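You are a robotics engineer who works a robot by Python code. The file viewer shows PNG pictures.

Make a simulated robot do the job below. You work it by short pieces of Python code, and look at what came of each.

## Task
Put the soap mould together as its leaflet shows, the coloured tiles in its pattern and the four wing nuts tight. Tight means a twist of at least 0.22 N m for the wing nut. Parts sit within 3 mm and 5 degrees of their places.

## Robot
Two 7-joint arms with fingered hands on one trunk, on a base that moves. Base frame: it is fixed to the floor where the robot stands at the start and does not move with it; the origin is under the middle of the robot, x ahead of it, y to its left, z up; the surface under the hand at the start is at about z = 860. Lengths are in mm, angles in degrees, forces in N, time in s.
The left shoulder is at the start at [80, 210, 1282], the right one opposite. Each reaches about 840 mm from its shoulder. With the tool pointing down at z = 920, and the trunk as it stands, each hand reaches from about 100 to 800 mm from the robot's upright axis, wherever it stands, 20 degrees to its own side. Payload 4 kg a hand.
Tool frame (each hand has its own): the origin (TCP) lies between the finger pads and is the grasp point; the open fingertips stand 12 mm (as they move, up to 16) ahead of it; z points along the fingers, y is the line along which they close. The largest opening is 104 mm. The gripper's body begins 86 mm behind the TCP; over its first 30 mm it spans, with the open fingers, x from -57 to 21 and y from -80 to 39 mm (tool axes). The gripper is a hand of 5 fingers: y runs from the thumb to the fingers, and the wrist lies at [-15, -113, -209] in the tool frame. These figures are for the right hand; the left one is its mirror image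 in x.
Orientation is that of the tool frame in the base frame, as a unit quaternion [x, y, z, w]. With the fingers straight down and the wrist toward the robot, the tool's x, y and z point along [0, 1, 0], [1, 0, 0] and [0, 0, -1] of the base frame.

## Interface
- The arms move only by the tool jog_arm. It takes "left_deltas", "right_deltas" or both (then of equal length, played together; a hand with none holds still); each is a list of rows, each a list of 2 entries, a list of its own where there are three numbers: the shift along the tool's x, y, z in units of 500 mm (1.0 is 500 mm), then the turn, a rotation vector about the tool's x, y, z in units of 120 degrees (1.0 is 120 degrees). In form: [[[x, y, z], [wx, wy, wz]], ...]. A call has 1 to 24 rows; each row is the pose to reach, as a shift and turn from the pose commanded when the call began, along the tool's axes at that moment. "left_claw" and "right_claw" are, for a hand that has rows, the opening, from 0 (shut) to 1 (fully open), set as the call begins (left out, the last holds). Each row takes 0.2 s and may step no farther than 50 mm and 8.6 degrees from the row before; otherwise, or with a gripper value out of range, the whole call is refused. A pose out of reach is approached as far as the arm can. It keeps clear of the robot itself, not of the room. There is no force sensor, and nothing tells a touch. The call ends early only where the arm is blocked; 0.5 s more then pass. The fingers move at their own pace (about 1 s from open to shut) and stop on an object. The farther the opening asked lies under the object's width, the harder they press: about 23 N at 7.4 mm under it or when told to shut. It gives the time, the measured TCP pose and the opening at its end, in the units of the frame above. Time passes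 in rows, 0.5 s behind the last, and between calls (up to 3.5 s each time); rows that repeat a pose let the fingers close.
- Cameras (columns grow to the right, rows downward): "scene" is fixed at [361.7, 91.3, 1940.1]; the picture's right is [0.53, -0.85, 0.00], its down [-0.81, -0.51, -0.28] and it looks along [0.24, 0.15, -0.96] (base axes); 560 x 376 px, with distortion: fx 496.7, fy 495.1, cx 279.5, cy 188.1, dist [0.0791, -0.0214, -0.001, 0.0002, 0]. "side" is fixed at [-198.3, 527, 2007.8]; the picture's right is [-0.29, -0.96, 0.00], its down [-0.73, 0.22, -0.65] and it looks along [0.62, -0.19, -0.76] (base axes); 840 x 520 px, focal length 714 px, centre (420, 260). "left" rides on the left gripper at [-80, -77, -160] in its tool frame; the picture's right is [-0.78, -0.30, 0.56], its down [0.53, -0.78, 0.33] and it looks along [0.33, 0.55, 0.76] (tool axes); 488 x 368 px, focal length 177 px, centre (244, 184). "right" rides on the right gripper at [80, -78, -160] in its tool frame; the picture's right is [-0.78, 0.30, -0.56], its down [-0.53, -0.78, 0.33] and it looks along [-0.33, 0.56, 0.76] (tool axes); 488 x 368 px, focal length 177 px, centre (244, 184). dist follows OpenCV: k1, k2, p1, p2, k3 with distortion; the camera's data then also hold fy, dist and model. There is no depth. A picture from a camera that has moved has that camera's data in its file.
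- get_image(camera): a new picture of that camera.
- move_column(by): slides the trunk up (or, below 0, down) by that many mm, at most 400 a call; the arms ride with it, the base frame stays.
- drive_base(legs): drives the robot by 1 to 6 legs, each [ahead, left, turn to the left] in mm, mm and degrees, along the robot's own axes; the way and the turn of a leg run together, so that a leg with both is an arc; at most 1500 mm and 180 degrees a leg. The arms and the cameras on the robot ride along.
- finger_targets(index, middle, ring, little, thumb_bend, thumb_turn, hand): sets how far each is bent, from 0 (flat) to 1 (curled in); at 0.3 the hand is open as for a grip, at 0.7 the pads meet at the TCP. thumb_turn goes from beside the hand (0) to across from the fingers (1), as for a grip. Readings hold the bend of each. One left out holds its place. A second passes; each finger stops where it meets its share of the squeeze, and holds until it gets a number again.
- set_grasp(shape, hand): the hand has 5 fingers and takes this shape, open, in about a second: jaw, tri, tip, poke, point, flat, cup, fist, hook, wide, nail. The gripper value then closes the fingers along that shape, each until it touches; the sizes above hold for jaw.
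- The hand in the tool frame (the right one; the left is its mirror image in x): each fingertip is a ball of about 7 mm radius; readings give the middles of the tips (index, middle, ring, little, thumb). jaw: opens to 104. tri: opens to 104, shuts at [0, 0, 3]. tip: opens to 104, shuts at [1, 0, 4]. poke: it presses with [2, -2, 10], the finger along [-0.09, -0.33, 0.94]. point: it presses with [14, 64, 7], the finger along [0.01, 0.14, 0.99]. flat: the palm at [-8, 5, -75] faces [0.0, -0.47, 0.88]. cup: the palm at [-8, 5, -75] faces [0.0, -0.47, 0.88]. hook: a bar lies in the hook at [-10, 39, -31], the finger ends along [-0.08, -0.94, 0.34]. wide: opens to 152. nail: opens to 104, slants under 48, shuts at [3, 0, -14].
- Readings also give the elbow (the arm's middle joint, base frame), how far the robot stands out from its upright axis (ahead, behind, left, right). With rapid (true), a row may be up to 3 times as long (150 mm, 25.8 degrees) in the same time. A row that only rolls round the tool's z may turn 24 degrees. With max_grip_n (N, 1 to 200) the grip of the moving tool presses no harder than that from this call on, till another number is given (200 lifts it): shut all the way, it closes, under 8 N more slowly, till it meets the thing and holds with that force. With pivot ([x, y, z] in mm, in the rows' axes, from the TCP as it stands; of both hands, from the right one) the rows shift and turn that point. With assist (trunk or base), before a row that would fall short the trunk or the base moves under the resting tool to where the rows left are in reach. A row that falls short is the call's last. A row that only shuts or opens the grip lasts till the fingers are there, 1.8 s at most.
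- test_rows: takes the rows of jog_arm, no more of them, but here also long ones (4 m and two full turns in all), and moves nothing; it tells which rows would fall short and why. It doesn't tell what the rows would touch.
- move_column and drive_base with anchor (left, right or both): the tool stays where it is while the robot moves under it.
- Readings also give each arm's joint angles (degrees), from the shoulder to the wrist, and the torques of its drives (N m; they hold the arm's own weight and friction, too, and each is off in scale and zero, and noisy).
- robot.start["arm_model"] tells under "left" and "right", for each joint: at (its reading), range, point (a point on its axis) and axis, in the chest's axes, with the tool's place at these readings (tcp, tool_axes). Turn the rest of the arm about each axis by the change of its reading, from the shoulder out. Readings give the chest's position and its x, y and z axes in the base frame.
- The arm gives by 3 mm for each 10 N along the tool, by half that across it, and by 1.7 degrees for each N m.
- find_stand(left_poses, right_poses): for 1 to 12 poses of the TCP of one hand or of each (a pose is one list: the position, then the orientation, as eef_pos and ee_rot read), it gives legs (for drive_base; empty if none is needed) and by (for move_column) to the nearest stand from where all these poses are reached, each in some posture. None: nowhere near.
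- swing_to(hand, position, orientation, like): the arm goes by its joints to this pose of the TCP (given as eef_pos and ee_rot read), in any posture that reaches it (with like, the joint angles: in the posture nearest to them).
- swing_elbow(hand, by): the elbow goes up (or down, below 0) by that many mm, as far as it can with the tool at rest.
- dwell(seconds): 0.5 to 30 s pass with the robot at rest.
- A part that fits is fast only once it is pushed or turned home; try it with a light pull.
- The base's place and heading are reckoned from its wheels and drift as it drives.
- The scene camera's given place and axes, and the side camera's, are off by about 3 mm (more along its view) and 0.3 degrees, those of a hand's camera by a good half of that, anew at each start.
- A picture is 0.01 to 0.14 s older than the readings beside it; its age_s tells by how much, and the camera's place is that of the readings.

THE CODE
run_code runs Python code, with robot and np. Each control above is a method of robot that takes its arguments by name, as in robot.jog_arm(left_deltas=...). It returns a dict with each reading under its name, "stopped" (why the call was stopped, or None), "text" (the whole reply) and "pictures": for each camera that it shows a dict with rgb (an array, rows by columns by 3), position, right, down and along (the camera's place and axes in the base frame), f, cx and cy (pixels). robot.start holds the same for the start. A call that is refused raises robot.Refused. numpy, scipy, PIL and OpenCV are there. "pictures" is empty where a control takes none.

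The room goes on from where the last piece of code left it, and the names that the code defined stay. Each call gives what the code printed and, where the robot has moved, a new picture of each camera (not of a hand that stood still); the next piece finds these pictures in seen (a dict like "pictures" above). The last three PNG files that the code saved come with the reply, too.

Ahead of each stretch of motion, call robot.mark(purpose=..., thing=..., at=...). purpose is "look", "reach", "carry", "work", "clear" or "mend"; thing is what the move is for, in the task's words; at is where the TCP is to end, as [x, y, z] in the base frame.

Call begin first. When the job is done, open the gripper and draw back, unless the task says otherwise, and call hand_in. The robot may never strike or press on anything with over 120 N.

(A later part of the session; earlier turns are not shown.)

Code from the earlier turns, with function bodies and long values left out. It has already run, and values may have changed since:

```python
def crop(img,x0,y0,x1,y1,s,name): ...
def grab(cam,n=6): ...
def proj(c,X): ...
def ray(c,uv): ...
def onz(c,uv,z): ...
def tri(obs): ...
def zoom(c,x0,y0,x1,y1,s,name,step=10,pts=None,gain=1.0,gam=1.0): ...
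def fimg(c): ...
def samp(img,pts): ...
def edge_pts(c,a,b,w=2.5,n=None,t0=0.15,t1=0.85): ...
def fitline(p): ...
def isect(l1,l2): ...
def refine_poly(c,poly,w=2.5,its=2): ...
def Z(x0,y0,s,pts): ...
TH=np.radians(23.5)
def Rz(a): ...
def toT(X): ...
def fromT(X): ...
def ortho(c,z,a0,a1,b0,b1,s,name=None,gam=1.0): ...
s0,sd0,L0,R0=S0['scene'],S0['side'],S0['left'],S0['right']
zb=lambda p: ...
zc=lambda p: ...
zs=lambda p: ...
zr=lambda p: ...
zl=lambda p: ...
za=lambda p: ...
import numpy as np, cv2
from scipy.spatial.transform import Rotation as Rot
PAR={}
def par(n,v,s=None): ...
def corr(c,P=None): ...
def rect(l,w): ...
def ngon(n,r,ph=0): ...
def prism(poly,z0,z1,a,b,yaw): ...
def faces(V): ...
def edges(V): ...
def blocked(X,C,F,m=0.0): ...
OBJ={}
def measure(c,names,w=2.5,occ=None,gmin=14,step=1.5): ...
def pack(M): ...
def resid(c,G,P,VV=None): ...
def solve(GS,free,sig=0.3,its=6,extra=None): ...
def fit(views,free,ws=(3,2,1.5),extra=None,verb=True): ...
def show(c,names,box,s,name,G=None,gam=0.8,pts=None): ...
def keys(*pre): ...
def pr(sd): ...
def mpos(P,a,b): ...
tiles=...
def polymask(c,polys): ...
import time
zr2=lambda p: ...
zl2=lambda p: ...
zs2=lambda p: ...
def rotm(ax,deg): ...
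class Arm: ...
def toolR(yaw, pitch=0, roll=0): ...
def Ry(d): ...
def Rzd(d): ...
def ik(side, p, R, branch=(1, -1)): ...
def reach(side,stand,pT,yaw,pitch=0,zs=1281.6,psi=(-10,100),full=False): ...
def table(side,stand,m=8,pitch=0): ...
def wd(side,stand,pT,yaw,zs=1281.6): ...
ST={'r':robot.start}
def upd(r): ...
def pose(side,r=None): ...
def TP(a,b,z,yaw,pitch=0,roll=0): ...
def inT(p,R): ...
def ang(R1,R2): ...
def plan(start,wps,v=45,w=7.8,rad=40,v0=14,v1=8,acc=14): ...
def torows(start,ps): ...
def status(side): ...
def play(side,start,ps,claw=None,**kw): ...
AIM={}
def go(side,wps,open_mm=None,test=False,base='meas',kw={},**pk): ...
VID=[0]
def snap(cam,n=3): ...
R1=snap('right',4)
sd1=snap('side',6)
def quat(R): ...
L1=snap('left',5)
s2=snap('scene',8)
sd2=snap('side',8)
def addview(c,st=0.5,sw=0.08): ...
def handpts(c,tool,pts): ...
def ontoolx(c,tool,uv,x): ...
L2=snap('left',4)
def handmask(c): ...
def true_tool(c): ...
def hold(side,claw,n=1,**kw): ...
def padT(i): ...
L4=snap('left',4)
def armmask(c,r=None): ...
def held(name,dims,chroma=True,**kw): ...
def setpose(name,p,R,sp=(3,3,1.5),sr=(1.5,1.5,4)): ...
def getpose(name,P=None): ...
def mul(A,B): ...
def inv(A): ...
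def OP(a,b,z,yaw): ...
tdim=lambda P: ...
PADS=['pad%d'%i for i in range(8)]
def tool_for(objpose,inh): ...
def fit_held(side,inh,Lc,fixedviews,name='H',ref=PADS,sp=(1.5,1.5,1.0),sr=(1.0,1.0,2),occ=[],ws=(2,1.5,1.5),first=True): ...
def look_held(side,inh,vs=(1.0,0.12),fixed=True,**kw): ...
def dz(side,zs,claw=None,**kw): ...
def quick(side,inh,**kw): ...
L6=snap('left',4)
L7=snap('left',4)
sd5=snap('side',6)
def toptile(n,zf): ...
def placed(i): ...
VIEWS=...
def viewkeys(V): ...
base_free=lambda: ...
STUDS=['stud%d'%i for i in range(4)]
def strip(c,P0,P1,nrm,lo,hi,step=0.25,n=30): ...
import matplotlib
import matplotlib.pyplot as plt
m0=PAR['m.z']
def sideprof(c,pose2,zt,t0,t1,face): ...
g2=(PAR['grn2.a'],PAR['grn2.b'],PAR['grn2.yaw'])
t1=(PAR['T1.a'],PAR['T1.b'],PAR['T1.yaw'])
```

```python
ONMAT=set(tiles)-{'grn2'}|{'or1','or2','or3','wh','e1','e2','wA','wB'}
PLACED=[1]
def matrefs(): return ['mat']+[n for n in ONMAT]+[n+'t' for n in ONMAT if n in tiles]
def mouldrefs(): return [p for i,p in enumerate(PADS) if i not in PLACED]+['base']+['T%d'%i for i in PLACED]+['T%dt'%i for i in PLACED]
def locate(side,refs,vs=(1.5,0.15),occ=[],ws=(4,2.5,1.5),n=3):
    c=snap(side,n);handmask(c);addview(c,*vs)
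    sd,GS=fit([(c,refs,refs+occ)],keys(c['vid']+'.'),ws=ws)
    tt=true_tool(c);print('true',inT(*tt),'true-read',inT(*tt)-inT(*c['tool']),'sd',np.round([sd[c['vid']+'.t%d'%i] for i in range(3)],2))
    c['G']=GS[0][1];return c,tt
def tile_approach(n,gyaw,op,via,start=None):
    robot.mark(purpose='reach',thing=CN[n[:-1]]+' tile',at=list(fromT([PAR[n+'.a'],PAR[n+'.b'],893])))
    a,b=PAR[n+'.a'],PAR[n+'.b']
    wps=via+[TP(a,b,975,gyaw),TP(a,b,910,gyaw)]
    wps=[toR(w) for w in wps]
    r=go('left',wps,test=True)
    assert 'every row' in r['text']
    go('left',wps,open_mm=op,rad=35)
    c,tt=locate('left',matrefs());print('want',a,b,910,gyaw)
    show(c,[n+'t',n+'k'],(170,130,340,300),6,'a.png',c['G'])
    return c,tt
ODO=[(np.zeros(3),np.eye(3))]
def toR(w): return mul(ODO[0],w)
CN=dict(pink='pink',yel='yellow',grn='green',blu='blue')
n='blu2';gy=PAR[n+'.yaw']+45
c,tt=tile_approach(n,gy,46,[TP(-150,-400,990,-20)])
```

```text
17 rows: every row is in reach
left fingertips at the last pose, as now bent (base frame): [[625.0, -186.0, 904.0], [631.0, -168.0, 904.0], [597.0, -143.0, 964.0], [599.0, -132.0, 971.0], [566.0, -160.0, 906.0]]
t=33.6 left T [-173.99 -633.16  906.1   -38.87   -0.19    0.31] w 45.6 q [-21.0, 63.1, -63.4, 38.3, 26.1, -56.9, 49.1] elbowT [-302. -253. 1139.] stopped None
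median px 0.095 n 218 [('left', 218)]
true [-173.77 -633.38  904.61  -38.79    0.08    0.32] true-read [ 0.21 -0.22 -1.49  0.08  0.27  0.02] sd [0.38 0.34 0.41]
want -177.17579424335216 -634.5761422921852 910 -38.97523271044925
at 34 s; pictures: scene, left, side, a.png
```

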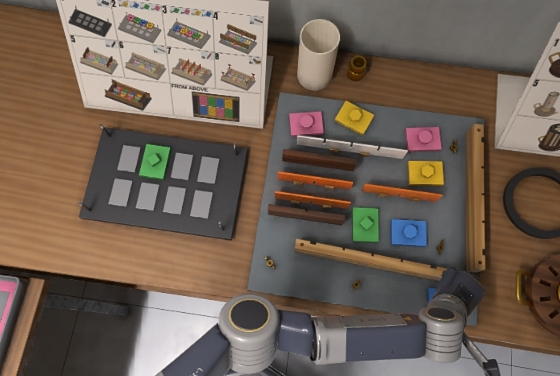

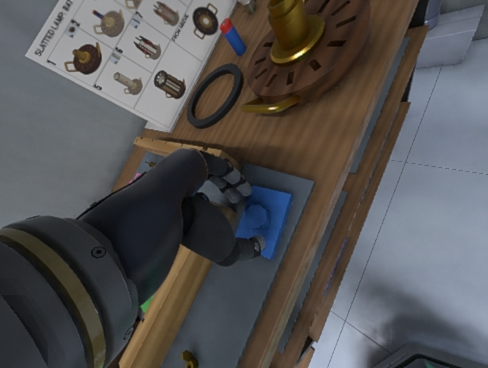

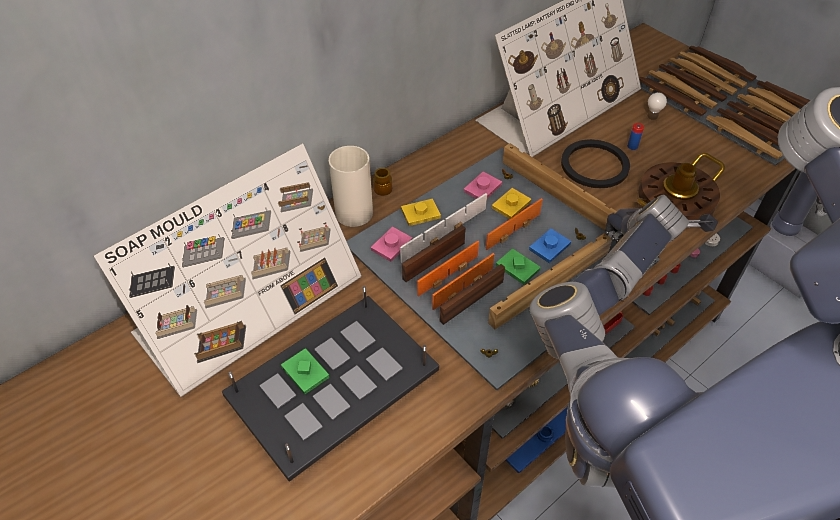

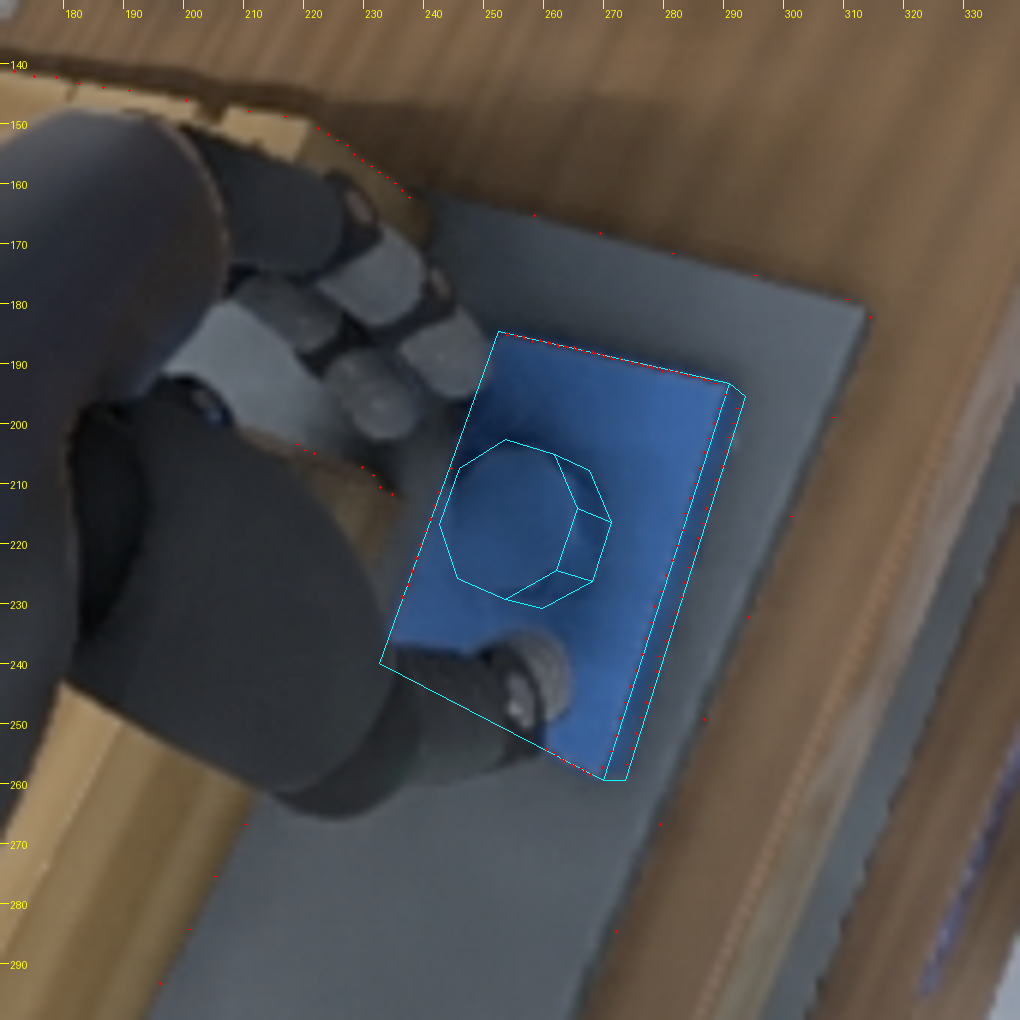

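```python
def tile_grasp(n,gyaw,tt):
    g=TP(PAR[n+'.a'],PAR[n+'.b'],893.0,gyaw);p=inT(*tt)
    mid=TP(PAR[n+'.a'],PAR[n+'.b'],max(897,p[2]-8),gyaw)
    play('left',tt,plan(tt,[mid,g],v=7,v0=6,v1=4,rad=4,w=2))
    hold('left',0);status('left');print(ST['r']['left_fingertips'])
    ONMAT.discard(n)
    c,t2=locate('left',matrefs(),occ=[n])
    inh=mul(inv(t2),OP(PAR[n+'.a'],PAR[n+'.b'],PAR['z.mat']+5,PAR[n+'.yaw']))
    show(c,[n+'t'],(200,160,330,290),6,'a.png')
    return inh,t2
def Hdef():
    held('H',lambda P:(P['tile.l'],P['tile.w'],P['tile.h']),gmin=6)
    f=OBJ['H']['f']
    def ft(P):
        Q=dict(P);Q['tile.l']=P['tile.lt'];Q['tile.w']=P['tile.wt'];Q['tile.h']=2*(P['tile.ht']-P['tile.h']/2);return f(Q)
    OBJ['Ht']=dict(f=ft,mode='top',gmin=14,solid=False,on='H',wmax=30)
Hdef()
def tile_carry(n,i,inh,t2,flip,via):
    a,b,y=padT(i);robot.mark(purpose='carry',thing=CN[n[:-1]]+' tile',at=list(fromT([a,b,905])))
    p=inT(*t2);w=tool_for(OP(a,b,906,y+flip),inh);q=inT(*w)
    wps=[TP(p[0],p[1],985,p[3])]+via+[TP(q[0],q[1],975,q[3]),TP(q[0],q[1],q[2],q[3])]
    wps=[toR(x) for x in wps]
    r=go('left',wps,test=True);assert 'every row' in r['text']
    go('left',wps,v0=10,rad=35)
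    Lc,s,d,GS=look_held('left',inh,ref=mouldrefs(),vs=(1.5,0.15),sp=(1.5,1.5,1.0),sr=(1.0,1.0,3))
    print('pad',padT(i));show(Lc,['Ht'],(200,160,330,290),6,'b.png',GS[0][1])
    u=proj(corr(d),getpose('H')[0])[0];show(d,['Ht'],(u[0]-45,u[1]-40,u[0]+45,u[1]+40),8,'c.png',GS[2][1])
    return Lc
inh,t2=tile_grasp(n,gy,tt)
Lc=tile_carry(n,2,inh,t2,0,[TP(-100,-300,990,5)])
```

```text
t=36.5 left T [-179.99 -637.19  895.1   -39.35   -0.08   -0.14] w 18.9 q [-21.6, 62.1, -63.5, 37.7, 25.5, -55.3, 49.6] elbowT [-303. -252. 1133.] stopped None
[[-8.0, 15.2, 4.5], [9.2, 17.2, 4.1], [24.8, -7.2, -60.7], [36.7, -7.5, -67.0], [0.4, -19.0, 3.4]]
median px 0.095 n 91 [('left', 91)]
true [-179.51 -637.19  895.08  -39.4    -0.07   -0.14] true-read [ 0.48  0.   -0.02 -0.06  0.01 -0.01] sd [0.5  0.43 0.6 ]
20 rows: every row is in reach
left fingertips at the last pose, as now bent (base frame): [[562.0, 478.0, 922.0], [547.0, 486.0, 922.0], [523.0, 470.0, 988.0], [513.0, 473.0, 994.0], [542.0, 449.0, 924.0]]
t=41.7 left T [ 32.56 -31.73 927.1   44.82  -0.06  -0.09] w 18.5 q [53.5, 49.0, -60.2, 72.0, 6.7, -86.2, 70.0] elbowT [-321.   45. 1080.] stopped None
median px 0.177 n 169 [('left', 98), ('scene', 0), ('side', 71)]
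H.a=29.89(+0.1,s0.1)  H.b=-28.98(-0.5,s0.2)  H.z=907.12(+0.2,s0.3)  H.ra=-1.55(-1.5,s0.6)  H.rb=0.42(+0.2,s0.5)  H.yaw=-4.53(-4.8,s0.3)
tool true [ 32.29 -31.09 926.6   44.87  -0.1   -0.11] read [ 32.56 -31.73 927.1   44.82  -0.06  -0.09]
pad (np.float64(32.20092317518892), np.float64(-31.822853094385703), -0.025311091726678104)
at 42 s; pictures: scene, left, side, a.png, b.png, c.png
```

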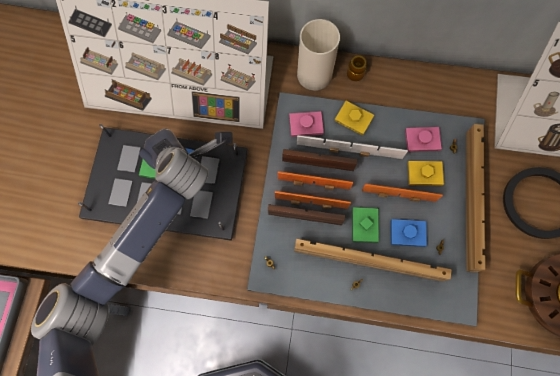

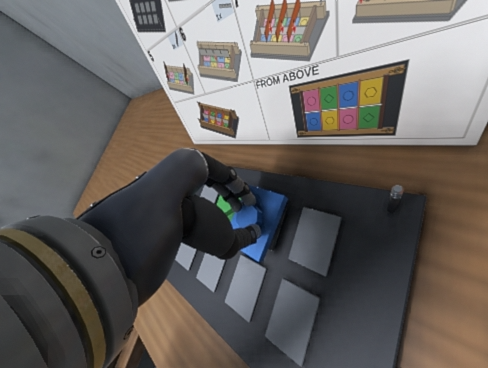

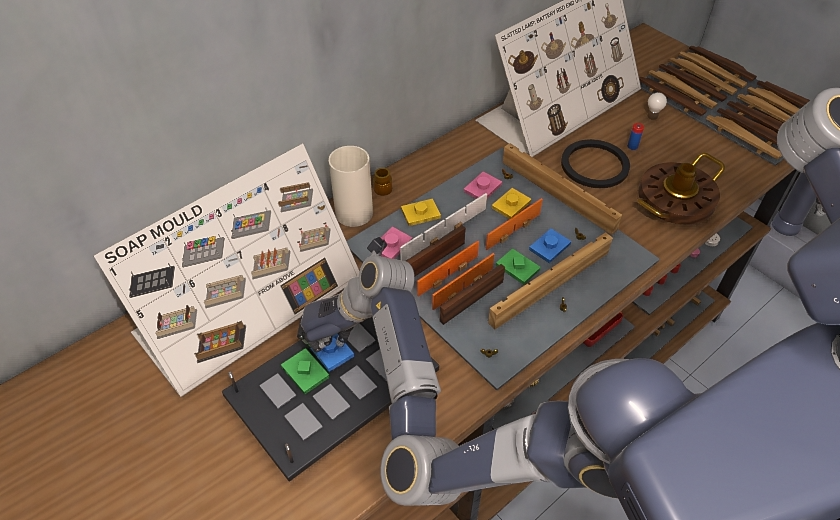

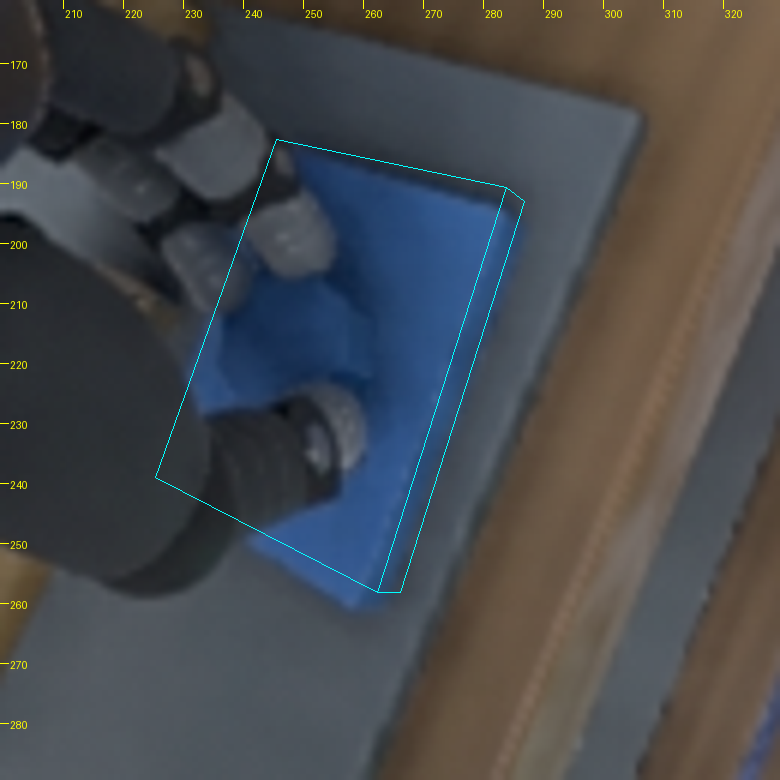

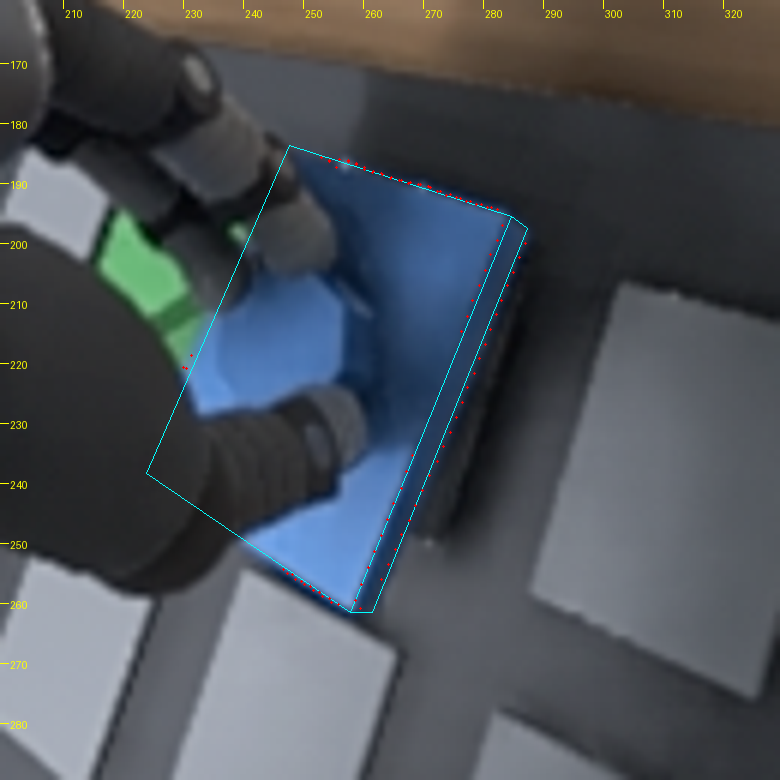

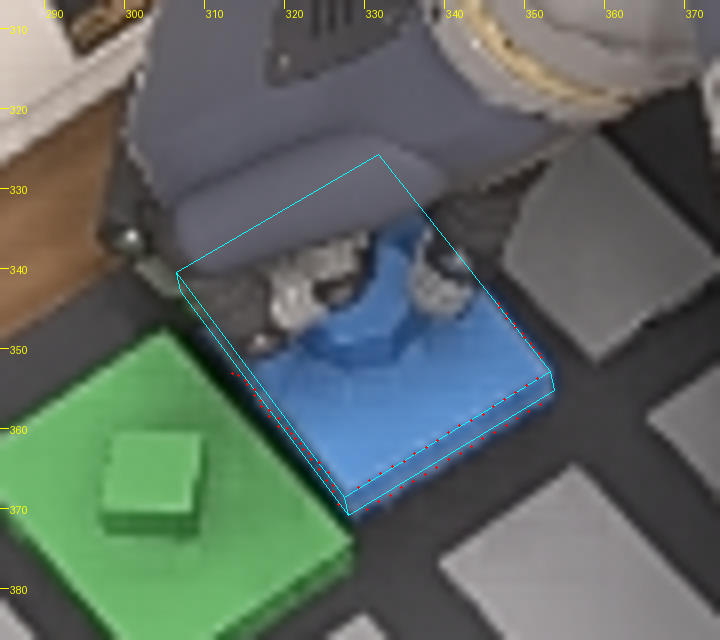

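```python
def cmdpose(side,n=8,amp=120):
    tips=np.array(ST['r'][side+'_fingertips']);A=[];B=[];rng=np.random.default_rng(1)
    for i in range(n*3):
        d=rng.uniform(-1,1,3)*amp*(1 if i<n*2 else 0.2)
        r=robot.test_rows(**{side+'_deltas':[[list(map(float,d/500)),[0,0,0]]]})
        k=[k for k in r if 'fingertips' in k]
        if not k or 'every row' not in r['text']: continue
        A.append(tips+d);B.append(np.array(r[k[0]]))
        if len(A)>=n: break
    A=np.vstack(A);B=np.vstack(B);R=Rot.align_vectors(B-B.mean(0),A-A.mean(0))[0].as_matrix();p=B.mean(0)-R@A.mean(0)
    return (p,R),np.abs(A@R.T+p-B).max()
t=time.time();cp,e=cmdpose('left');print(inT(*cp),e,time.time()-t,inT(*pose('left')),inT(*true_tool(Lc)))
def check_static(names,n=4):
    s=snap('scene',n);d=snap('side',n);armmask(s);armmask(d);old={k:PAR[k] for m in names for k in (m+'.a',m+'.b',m+'.yaw')}
    nm=names+[m+'t' for m in names if m+'t' in OBJ];occ=list(ONMAT|set(names))
    sd,GS=fit([(s,nm,occ),(d,nm,occ)],list(old),ws=(3,2,1.5))
    for m in names: print(m,[round(PAR[m+k]-old[m+k],2) for k in('.a','.b','.yaw')],[round(sd[m+k],2) for k in('.a','.b','.yaw')])
    return s,d
s,d=check_static(['wA','wB'])
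```

```text
[ 32.53 -32.49 926.66  44.8   -0.04  -0.01] 1.0248367321149772 1.5210938453674316 [ 32.56 -31.73 927.1   44.82  -0.06  -0.09] [ 32.29 -31.09 926.6   44.87  -0.1   -0.11]
median px 0.094 n 250 [('scene', 116), ('side', 134)]
wA [0.13, 0.02, 0.09] [np.float64(0.14), np.float64(0.18), np.float64(0.07)]
wB [0.22, -0.07, -0.05] [np.float64(0.19), np.float64(0.16), np.float64(0.08)]
at 42 s; pictures: scene, side
```

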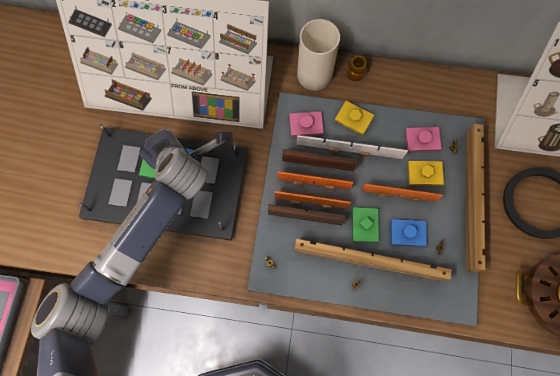

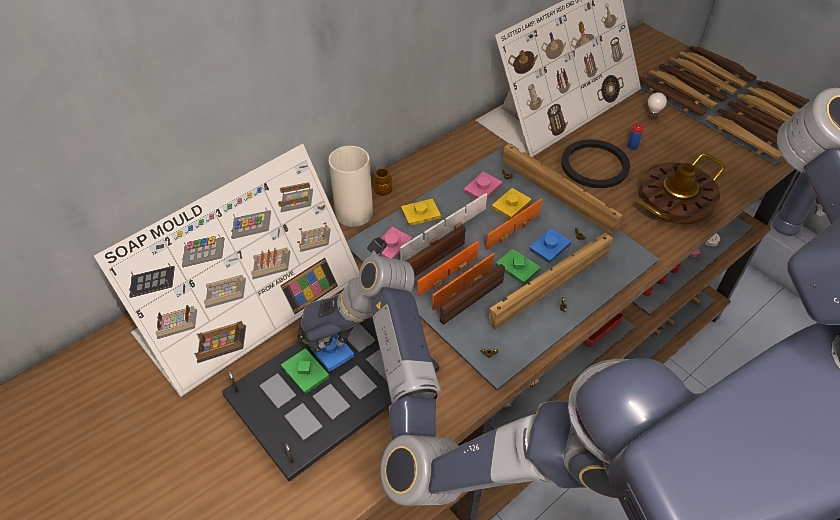

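```python
CMD={'left':cp}
def play(side,start,ps,claw=None,**kw):
    # ps: poses the tool should take, given that it now stands at 'start'; converted to the commanded frame
    C=CMD[side];dR=C[1]@start[1].T
    cs=[(C[0]+(p-start[0]),dR@R) for p,R in ps]
    i=0;nch=int(np.ceil(len(ps)/24));sz=int(np.ceil(len(ps)/nch))
    while i<len(ps):
        ch=cs[i:i+sz];a={side+'_deltas':torows(CMD[side],ch)}
        if claw is not None and i==0: a[side+'_claw']=float(claw)
        r=upd(robot.jog_arm(**a,**kw));CMD[side]=ch[-1];i+=sz
        if r['stopped']: print('STOPPED',r['stopped']);CMD[side]=cmdpose(side)[0];break
    AIM[side]=ps[-1]
    return r
def go(side,wps,open_mm=None,test=False,kw={},**pk):
    start=CMD[side];ps=plan(start,wps,**pk)
    if test:
        k=np.unique(np.linspace(0,len(ps)-1,min(24,len(ps))).round().astype(int))
        r=robot.test_rows(**{side+'_deltas':torows(start,[ps[i] for i in k])});print(len(ps),'rows:',r['text'].split('\n'+side+' fingertips')[0]);return r
    r=play(side,start,ps,None if open_mm is None else open_mm/104,**kw);status(side);return r
def tile_seat(i,Lc,flip=0,press=2.5):
    tt=true_tool(Lc);PP=dict(PAR);PP['H.ra']*=0.6;PP['H.rb']*=0.6;inh=mul(inv(tt),getpose('H',PP));inh0=mul(inv(tt),getpose('H'))
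    a,b,y=padT(i);w1=tool_for(OP(a,b,895,y+flip),inh);w2=tool_for(OP(a,b,887.6-press,y+flip),inh)
    play('left',tt,plan(tt,[w1],v=7,v0=6,v1=4,w=3)+plan(w1,[w2],v=3.5,v0=3.5,v1=3));status('left')
    print('aim',inT(*w2),'cmd',inT(*CMD['left']))
    L,s,d,GS=look_held('left',inh0,ref=mouldrefs()[:],occ=[]);print('pad',padT(i))
    show(L,['Ht'],(200,160,330,290),6,'b.png',GS[0][1])
    return L,inh0
L,inh0=tile_seat(2,Lc)
robot.mark(purpose='work',thing='blue tile',at=list(pose('left')[0]))
dz('left',[-3,-6]);o=quick('left',inh0,ref=mouldrefs());show(o[0],['Ht'],(200,160,330,290),6,'c.png',o[3][0][1])
print(inT(*cmdpose('left')[0]),inT(*CMD['left']))
```

```text
t=43.2 left T [ 35.25 -35.08 906.3   49.36   0.07   0.77] w 18.3 q [50.1, 48.2, -59.9, 67.3, 3.8, -85.8, 75.6] elbowT [-312.   34. 1074.] stopped None
aim [ 34.69 -34.07 904.54  49.37   0.08   0.83] cmd [ 34.94 -35.46 904.6   49.3    0.15   0.93]
median px 0.073 n 159 [('left', 87), ('scene', 0), ('side', 72)]
H.a=32.20(+0.0,s0.1)  H.b=-31.97(-0.3,s0.2)  H.z=887.49(+0.9,s0.3)  H.ra=-0.03(+0.6,s0.5)  H.rb=-0.27(-0.4,s0.5)  H.yaw=0.37(+0.3,s0.3)
tool true [ 34.67 -33.89 906.02  49.42   0.03   0.8 ] read [ 35.25 -35.08 906.3   49.36   0.07   0.77]
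pad (np.float64(32.20092317518892), np.float64(-31.822853094385703), -0.025311091726678104)
median px 0.086 n 160 [('left', 87), ('scene', 0), ('side', 73)]
H.a=32.30(+0.3,s0.1)  H.b=-31.94(+0.5,s0.2)  H.z=887.35(+1.2,s0.3)  H.ra=-0.23(+0.6,s0.6)  H.rb=-0.25(+0.1,s0.5)  H.yaw=0.45(+0.3,s0.3)
tool true [ 34.34 -34.58 905.62  49.54   0.56   0.68] read [ 34.53 -34.23 906.    49.48   0.58   0.72]
torq [-1.39, 7.21, 1.49, 1.33, 0.53, 0.18, -0.11] aim [ 34.69 -34.07 898.54  49.37   0.08   0.83]
[ 35.19 -35.57 898.32  49.24   0.21   0.85] [ 34.94 -35.46 898.6   49.3    0.15   0.93]
at 44 s; pictures: scene, left, side, b.png, c.png
```

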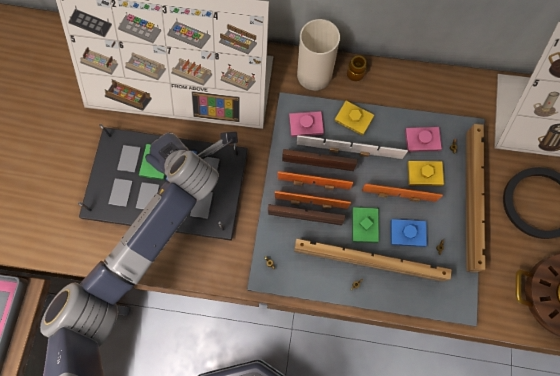

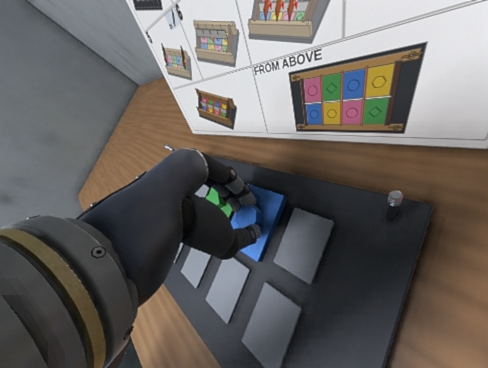

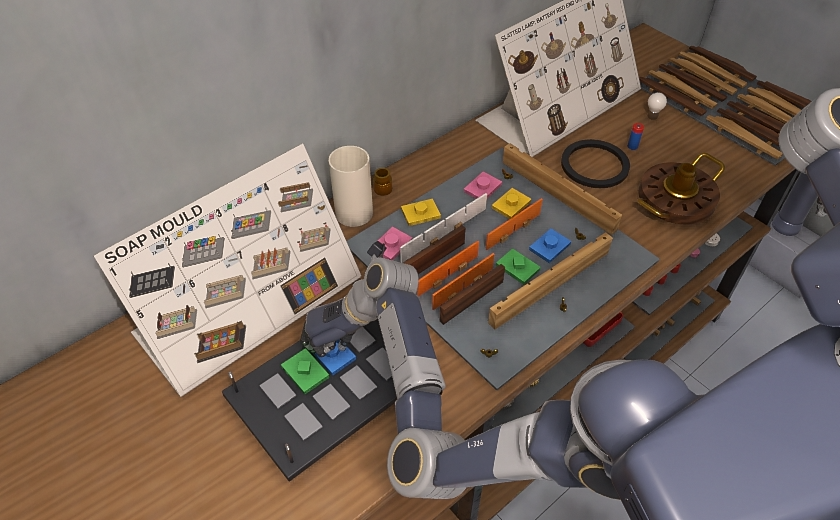

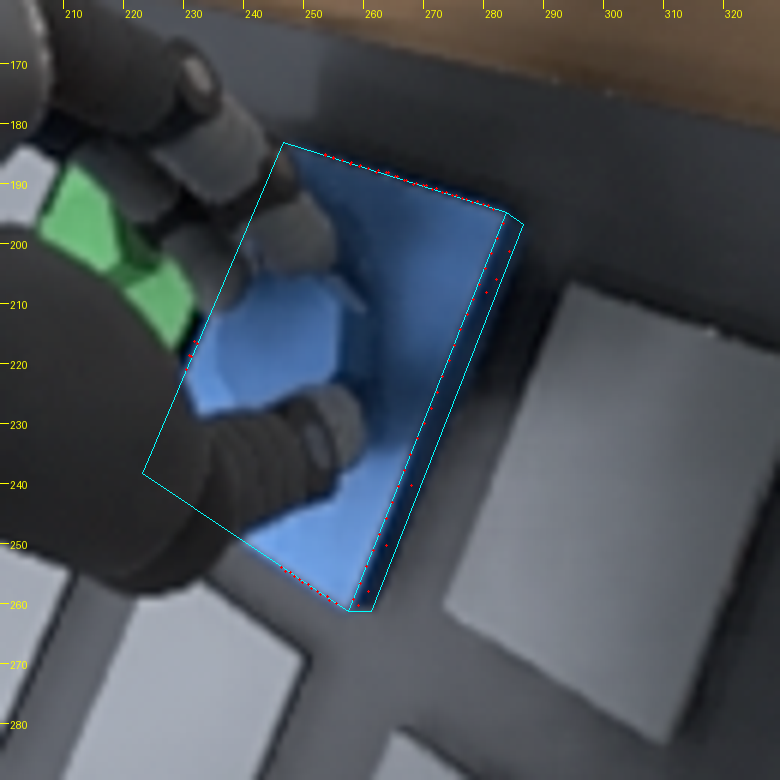

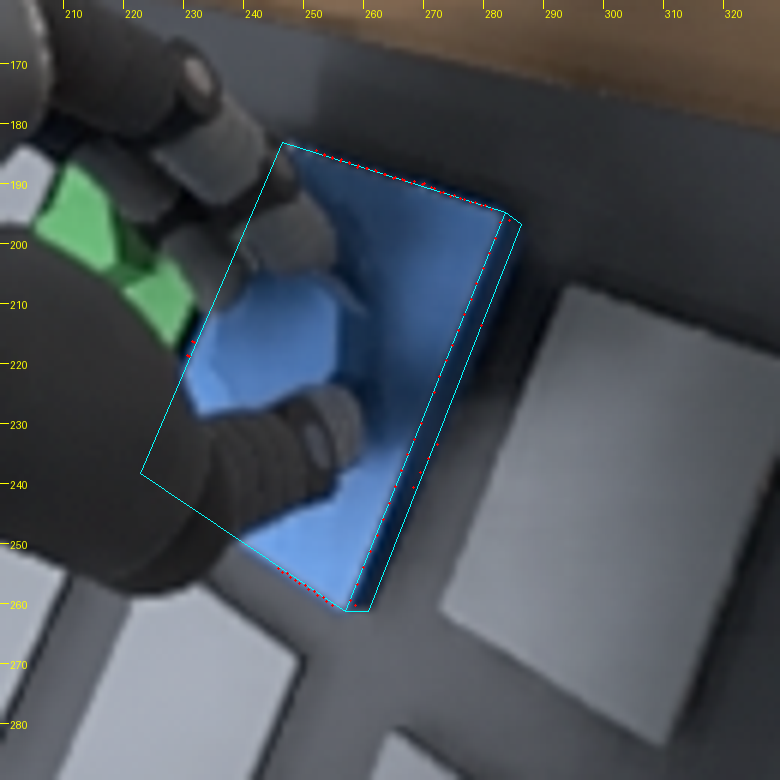

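```python
dz('left',[4,8,10.5]);o=quick('left',inh0,ref=mouldrefs())
```

```text
median px 0.146 n 179 [('left', 98), ('scene', 0), ('side', 81)]
H.a=32.08(+1.6,s0.1)  H.b=-31.76(-0.1,s0.2)  H.z=889.28(+0.1,s0.3)  H.ra=0.96(+1.8,s0.6)  H.rb=0.28(-0.1,s0.5)  H.yaw=0.27(+0.2,s0.3)
tool true [ 33.05 -33.84 908.64  49.48  -0.17   0.61] read [ 34.29 -34.78 908.9   49.36  -0.15   0.63]
torq [0.32, 12.73, 2.92, 3.58, -0.81, 0.12, -0.16] aim [ 34.69 -34.07 909.04  49.37   0.08   0.83]
at 45 s; pictures: scene, left, side
```

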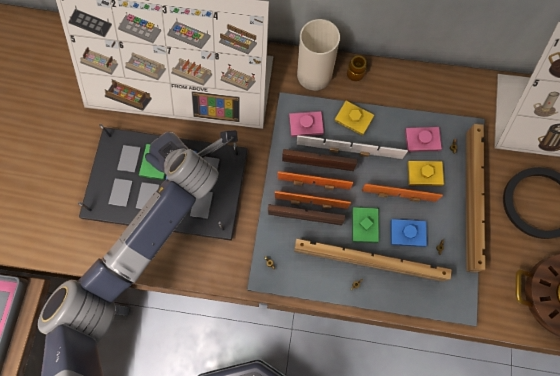

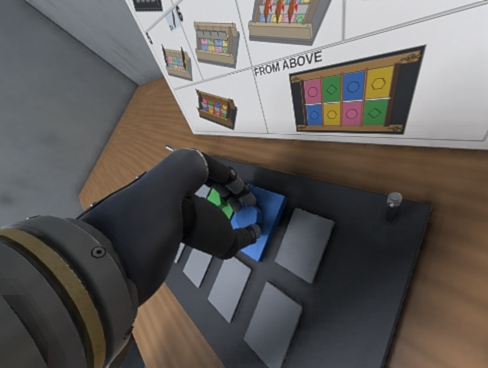

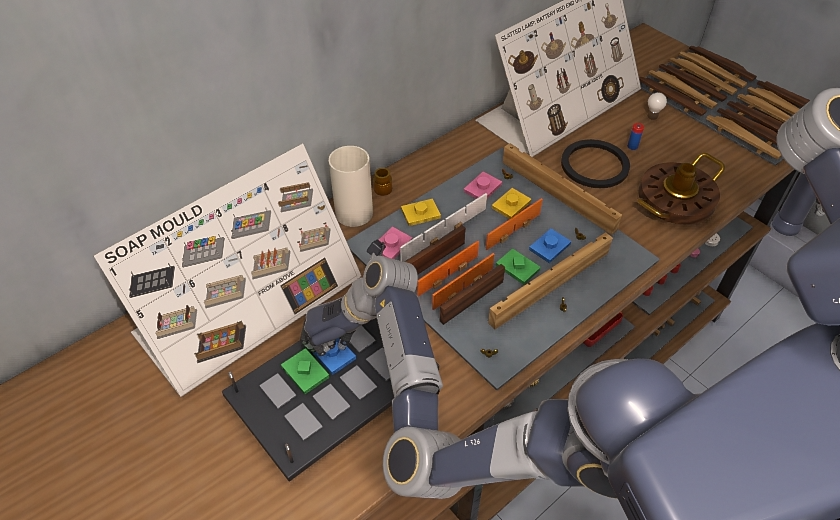

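```python
dz('left',[-3,-5])
def tile_release(i,op,wps):
    robot.mark(purpose='clear',thing='tile',at=list(wps[-1][0]))
    hold('left',op);placed(i);PLACED.append(i)
    p=CMD['left'];go('left',[(p[0]+[0,0,75],p[1])]+wps,rad=30,v0=10)
tile_release(2,46,[TP(-50,-80,1000,0)])
zoom(R0,200,250,400,368,5,'a.png',gam=0.7);zoom(R1,100,250,400,368,4,'b.png',gam=0.7)
for z in [0,300,600]: print(z,toT(onz(corr(R0),(265,320),z)),toT(onz(corr(R0),(268,366),z)),toT(onz(corr(R1),(180,362),z)),toT(onz(corr(R1),(215,348),z)),toT(onz(corr(R1),(250,335),z)))
```

```text
t=50.2 left T [-50.06 -80.32 999.3   -0.24   0.16  -0.03] w 46.0 q [73.6, 45.7, -66.2, 103.2, 27.6, -83.8, 29.2] elbowT [-378.   90. 1068.] stopped None
0 [ -727.7  -1408.69     0.  ] [-1000.56 -1407.29     0.  ] [ -677.16 -1401.38     0.  ] [ -517.95 -1547.27     0.  ] [ -321.07 -1735.32     0.  ]
300 [ -618.63 -1166.49   300.  ] [ -829.02 -1165.4    300.  ] [ -653.66 -1246.81   300.  ] [ -531.14 -1359.07   300.  ] [ -379.64 -1503.78   300.  ]
600 [-509.56 -924.28  600.  ] [-657.48 -923.52  600.  ] [ -630.16 -1092.23   600.  ] [ -544.34 -1170.87   600.  ] [ -438.21 -1272.24   600.  ]
at 50 s; pictures: scene, left, side, a.png, b.png
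```

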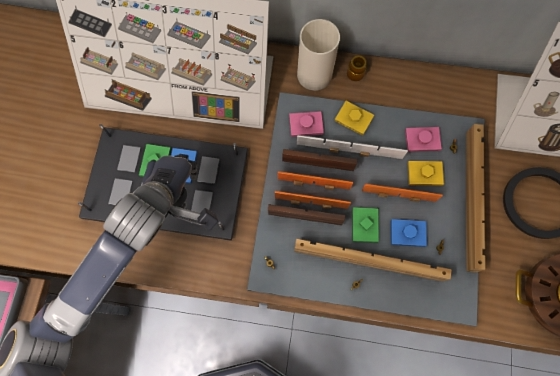

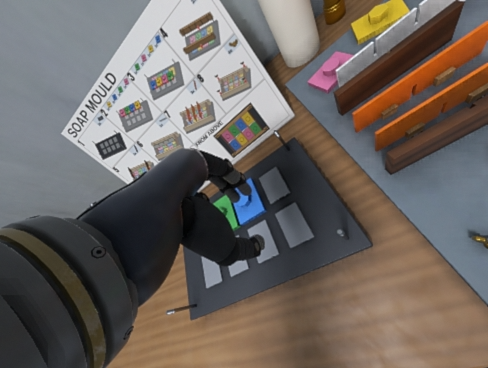

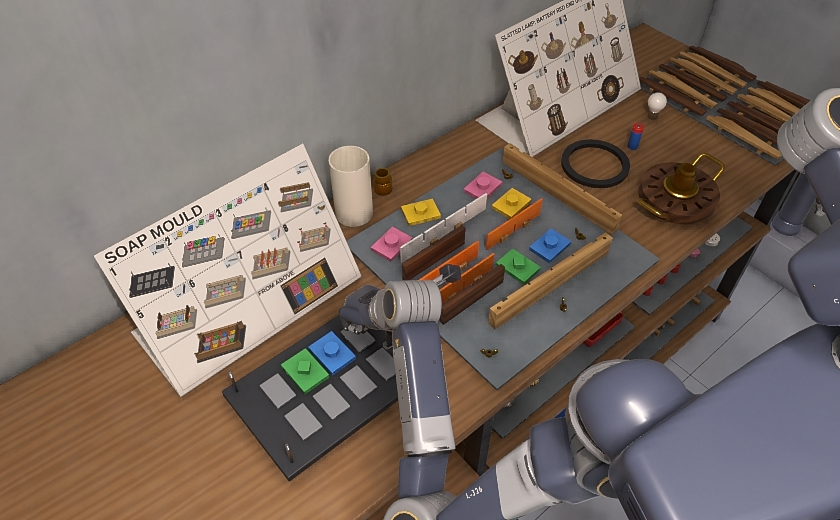

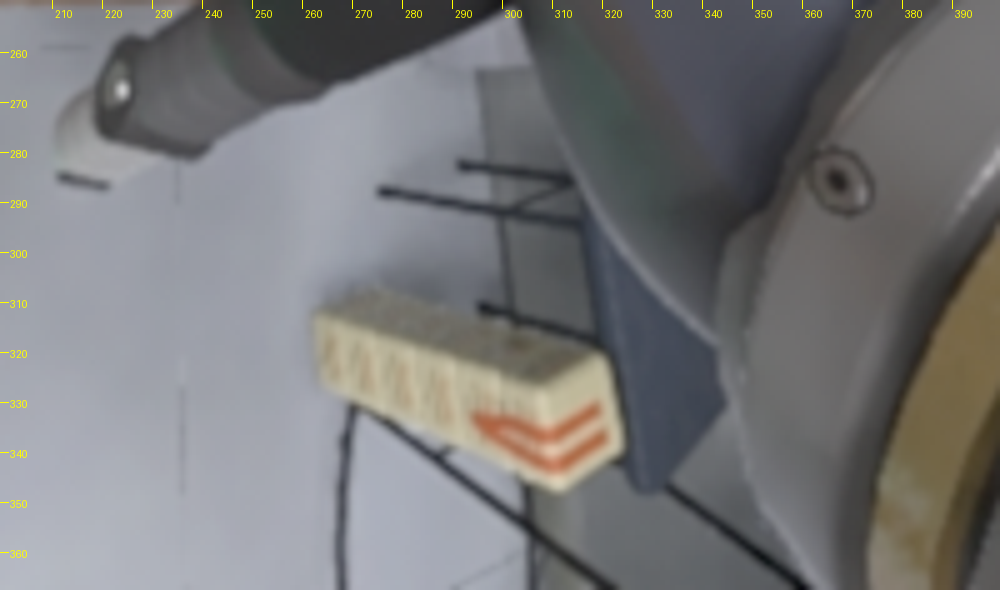

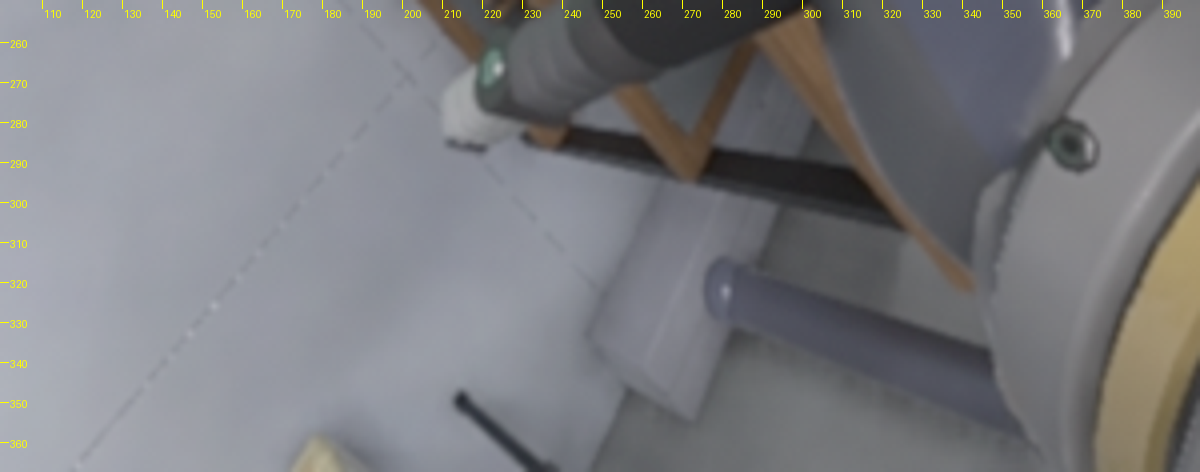

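```python
L8=snap('left',4);handmask(L8);addview(L8,1,0.1);s6=snap('scene',4);sd6=snap('side',4);armmask(s6);armmask(sd6)
refs=matrefs()+mouldrefs()
VIEWS+=[(L8,refs),(sd6,refs),(s6,refs)]
free=base_free()+viewkeys(VIEWS)
sd_,GS=fit(VIEWS,free,ws=(2.5,1.5));pr({k:v for k,v in sd_.items() if k.startswith(('left','z.','m.','T1','T2'))});print(padT(1),padT(2))
GG=[(np.zeros(3),np.eye(3))]
def pose(side,r=None):
    r=r or ST['r'];return mul(GG[0],(np.array(r[side+'_eef_pos'],float),Rot.from_quat(r[side+'_ee_rot']).as_matrix()))
def snap(cam,n=3):
    c,r=grab(cam,n);c['name']=cam;VID[0]+=1;c['vid']='v%d'%VID[0]
    if cam in('left','right'):
        G=GG[0];c['position']=G[0]+G[1]@c['position']
        for k in('right','down','along'): c[k]=G[1]@c[k]
        c['tool']=pose(cam);c['tips']=np.array(ST['r'][cam+'_fingertips'])
    return c
_cmd0=cmdpose
def cmdpose(side,**k):
    p,e=_cmd0(side,**k);return mul(GG[0],p),e
d=Rz(TH)@[115,-208,0]
robot.mark(purpose='reach',thing='pink tile',at=list(fromT([PAR['pink1.a'],PAR['pink1.b'],893])))
r=upd(robot.drive_base(legs=[[float(d[0]),float(d[1]),0]]));print(r['text']);status('left')
CMD['left']=cmdpose('left')[0];print(inT(*CMD['left']))
c,tt=locate('left',matrefs()+mouldrefs(),vs=(6,0.6),ws=(7,4,2.5,1.5))
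show(c,matrefs()+mouldrefs(),(100,0,488,368),3,'a.png',c['G'])
```

```text
median px 0.071 n 20601 [('scene', 1964), ('side', 1798), ('scene', 1804), ('side', 1667), ('left', 1209), ('right', 1092), ('left', 915), ('right', 705), ('left', 689), ('left', 486), ('left', 544), ('left', 595), ('scene', 1595), ('side', 1569), ('left', 814), ('side', 1628), ('scene', 1527)]
left.t0=1.50(0.74)  left.w0=-0.05(0.06)  left.t1=2.28(0.63)  left.w1=-0.05(0.05)  left.t2=-0.89(0.90)  left.w2=0.02(0.07)  z.mat=870.09(1.02)  m.a=-7.78(0.59)  m.b=-1.83(0.62)  m.yaw=-0.03(0.08)  m.pa=80.03(0.07)  m.pb=59.96(0.05)  m.padl=59.75(0.06)  m.padw=39.62(0.05)  m.padz=884.43(1.01)  m.z=879.01(1.01)  m.L=334.62(0.31)  m.W=214.76(0.22)  T1.a=32.64(0.62)  T1.b=28.20(0.66)  T1.yaw=-0.06(0.17)  T1.z=882.43(1.01)  T2.a=32.04(0.62)  T2.b=-31.73(0.65)  T2.yaw=0.72(0.26)  T2.z=883.05(1.03)
(np.float64(32.238548431486535), np.float64(28.1539519245557), -0.03000322141789238) (np.float64(32.207129132925644), np.float64(-31.846039849007724), -0.03000322141789238)
time: 52.6
left_eef_pos: [683.1, 246.9, 1000.6]
left_ee_rot: [0.55, 0.835, 0.001, 0.0]
left_grip_width: 46.0
left_shape: tri
left_bend: [0.53, 0.52, 0.95, 0.96, 0.51, 1.0]
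left_fingertips: [[-10.2, 29.2, 3.9], [8.8, 29.9, 4.5], [25.2, -6.9, -56.2], [35.9, -8.9, -61.0], [-0.2, -30.0, 2.9]]
left_joint angles: [73.7, 45.7, -66.2, 103.3, 27.6, -83.9, 29.2]
left_joint torques: [0.52, 8.77, 3.66, 4.03, -0.47, 0.65, -0.09]
left_elbow: [311.7, 271.0, 1064.2]
right_eef_pos: [567.4, -564.3, 1140.8]
right_ee_rot: [0.386, 0.922, 0.001, -0.003]
right_grip_width: 103.7
right_shape: jaw
right_bend: [0.3, 0.3, 0.3, 0.3, 0.3, 0.97]
right_fingertips: [[5.8, 58.2, 2.9], [-11.1, 59.2, 4.5], [-27.7, 59.2, 0.7], [-43.0, 56.7, -19.0], [-0.5, -58.2, 2.1]]
right_joint angles: [5.8, 110.9, 95.4, 93.1, -86.9, -112.5, -138.0]
right_joint torques: [-0.07, 9.62, -5.69, -1.75, 0.55, -0.84, -0.1]
right_elbow: [546.1, -360.7, 1392.6]
trunk travel left (down, up): [-656.0, 184.0]
robot x, y, heading: [188.2, -143.3, -0.0]
stands out: [552.0, 270.0, 484.0, 563.0]
chest position: [192.2, -142.6, 1280.2]
chest axes: [[1.0, -0.0034, -0.0028], [0.0034, 1.0, 0.0001], [0.0028, -0.0001, 1.0]]
t=52.6 left T [  67.68 -287.77 1000.6    -0.24    0.1     0.06] w 46.0 q [73.7, 45.7, -66.2, 103.3, 27.6, -83.9, 29.2] elbowT [-263. -118. 1064.] stopped None
[  66.63 -287.6  1000.08   -0.27    0.17    0.01]
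median px 0.083 n 1373 [('left', 1373)]
true [  65.05 -285.5  1000.39   -0.15    0.05    0.08] true-read [-2.63  2.28 -0.21  0.09 -0.04  0.02] sd [0.2  0.17 0.09]
at 53 s; pictures: scene, right, left, side, a.png
```

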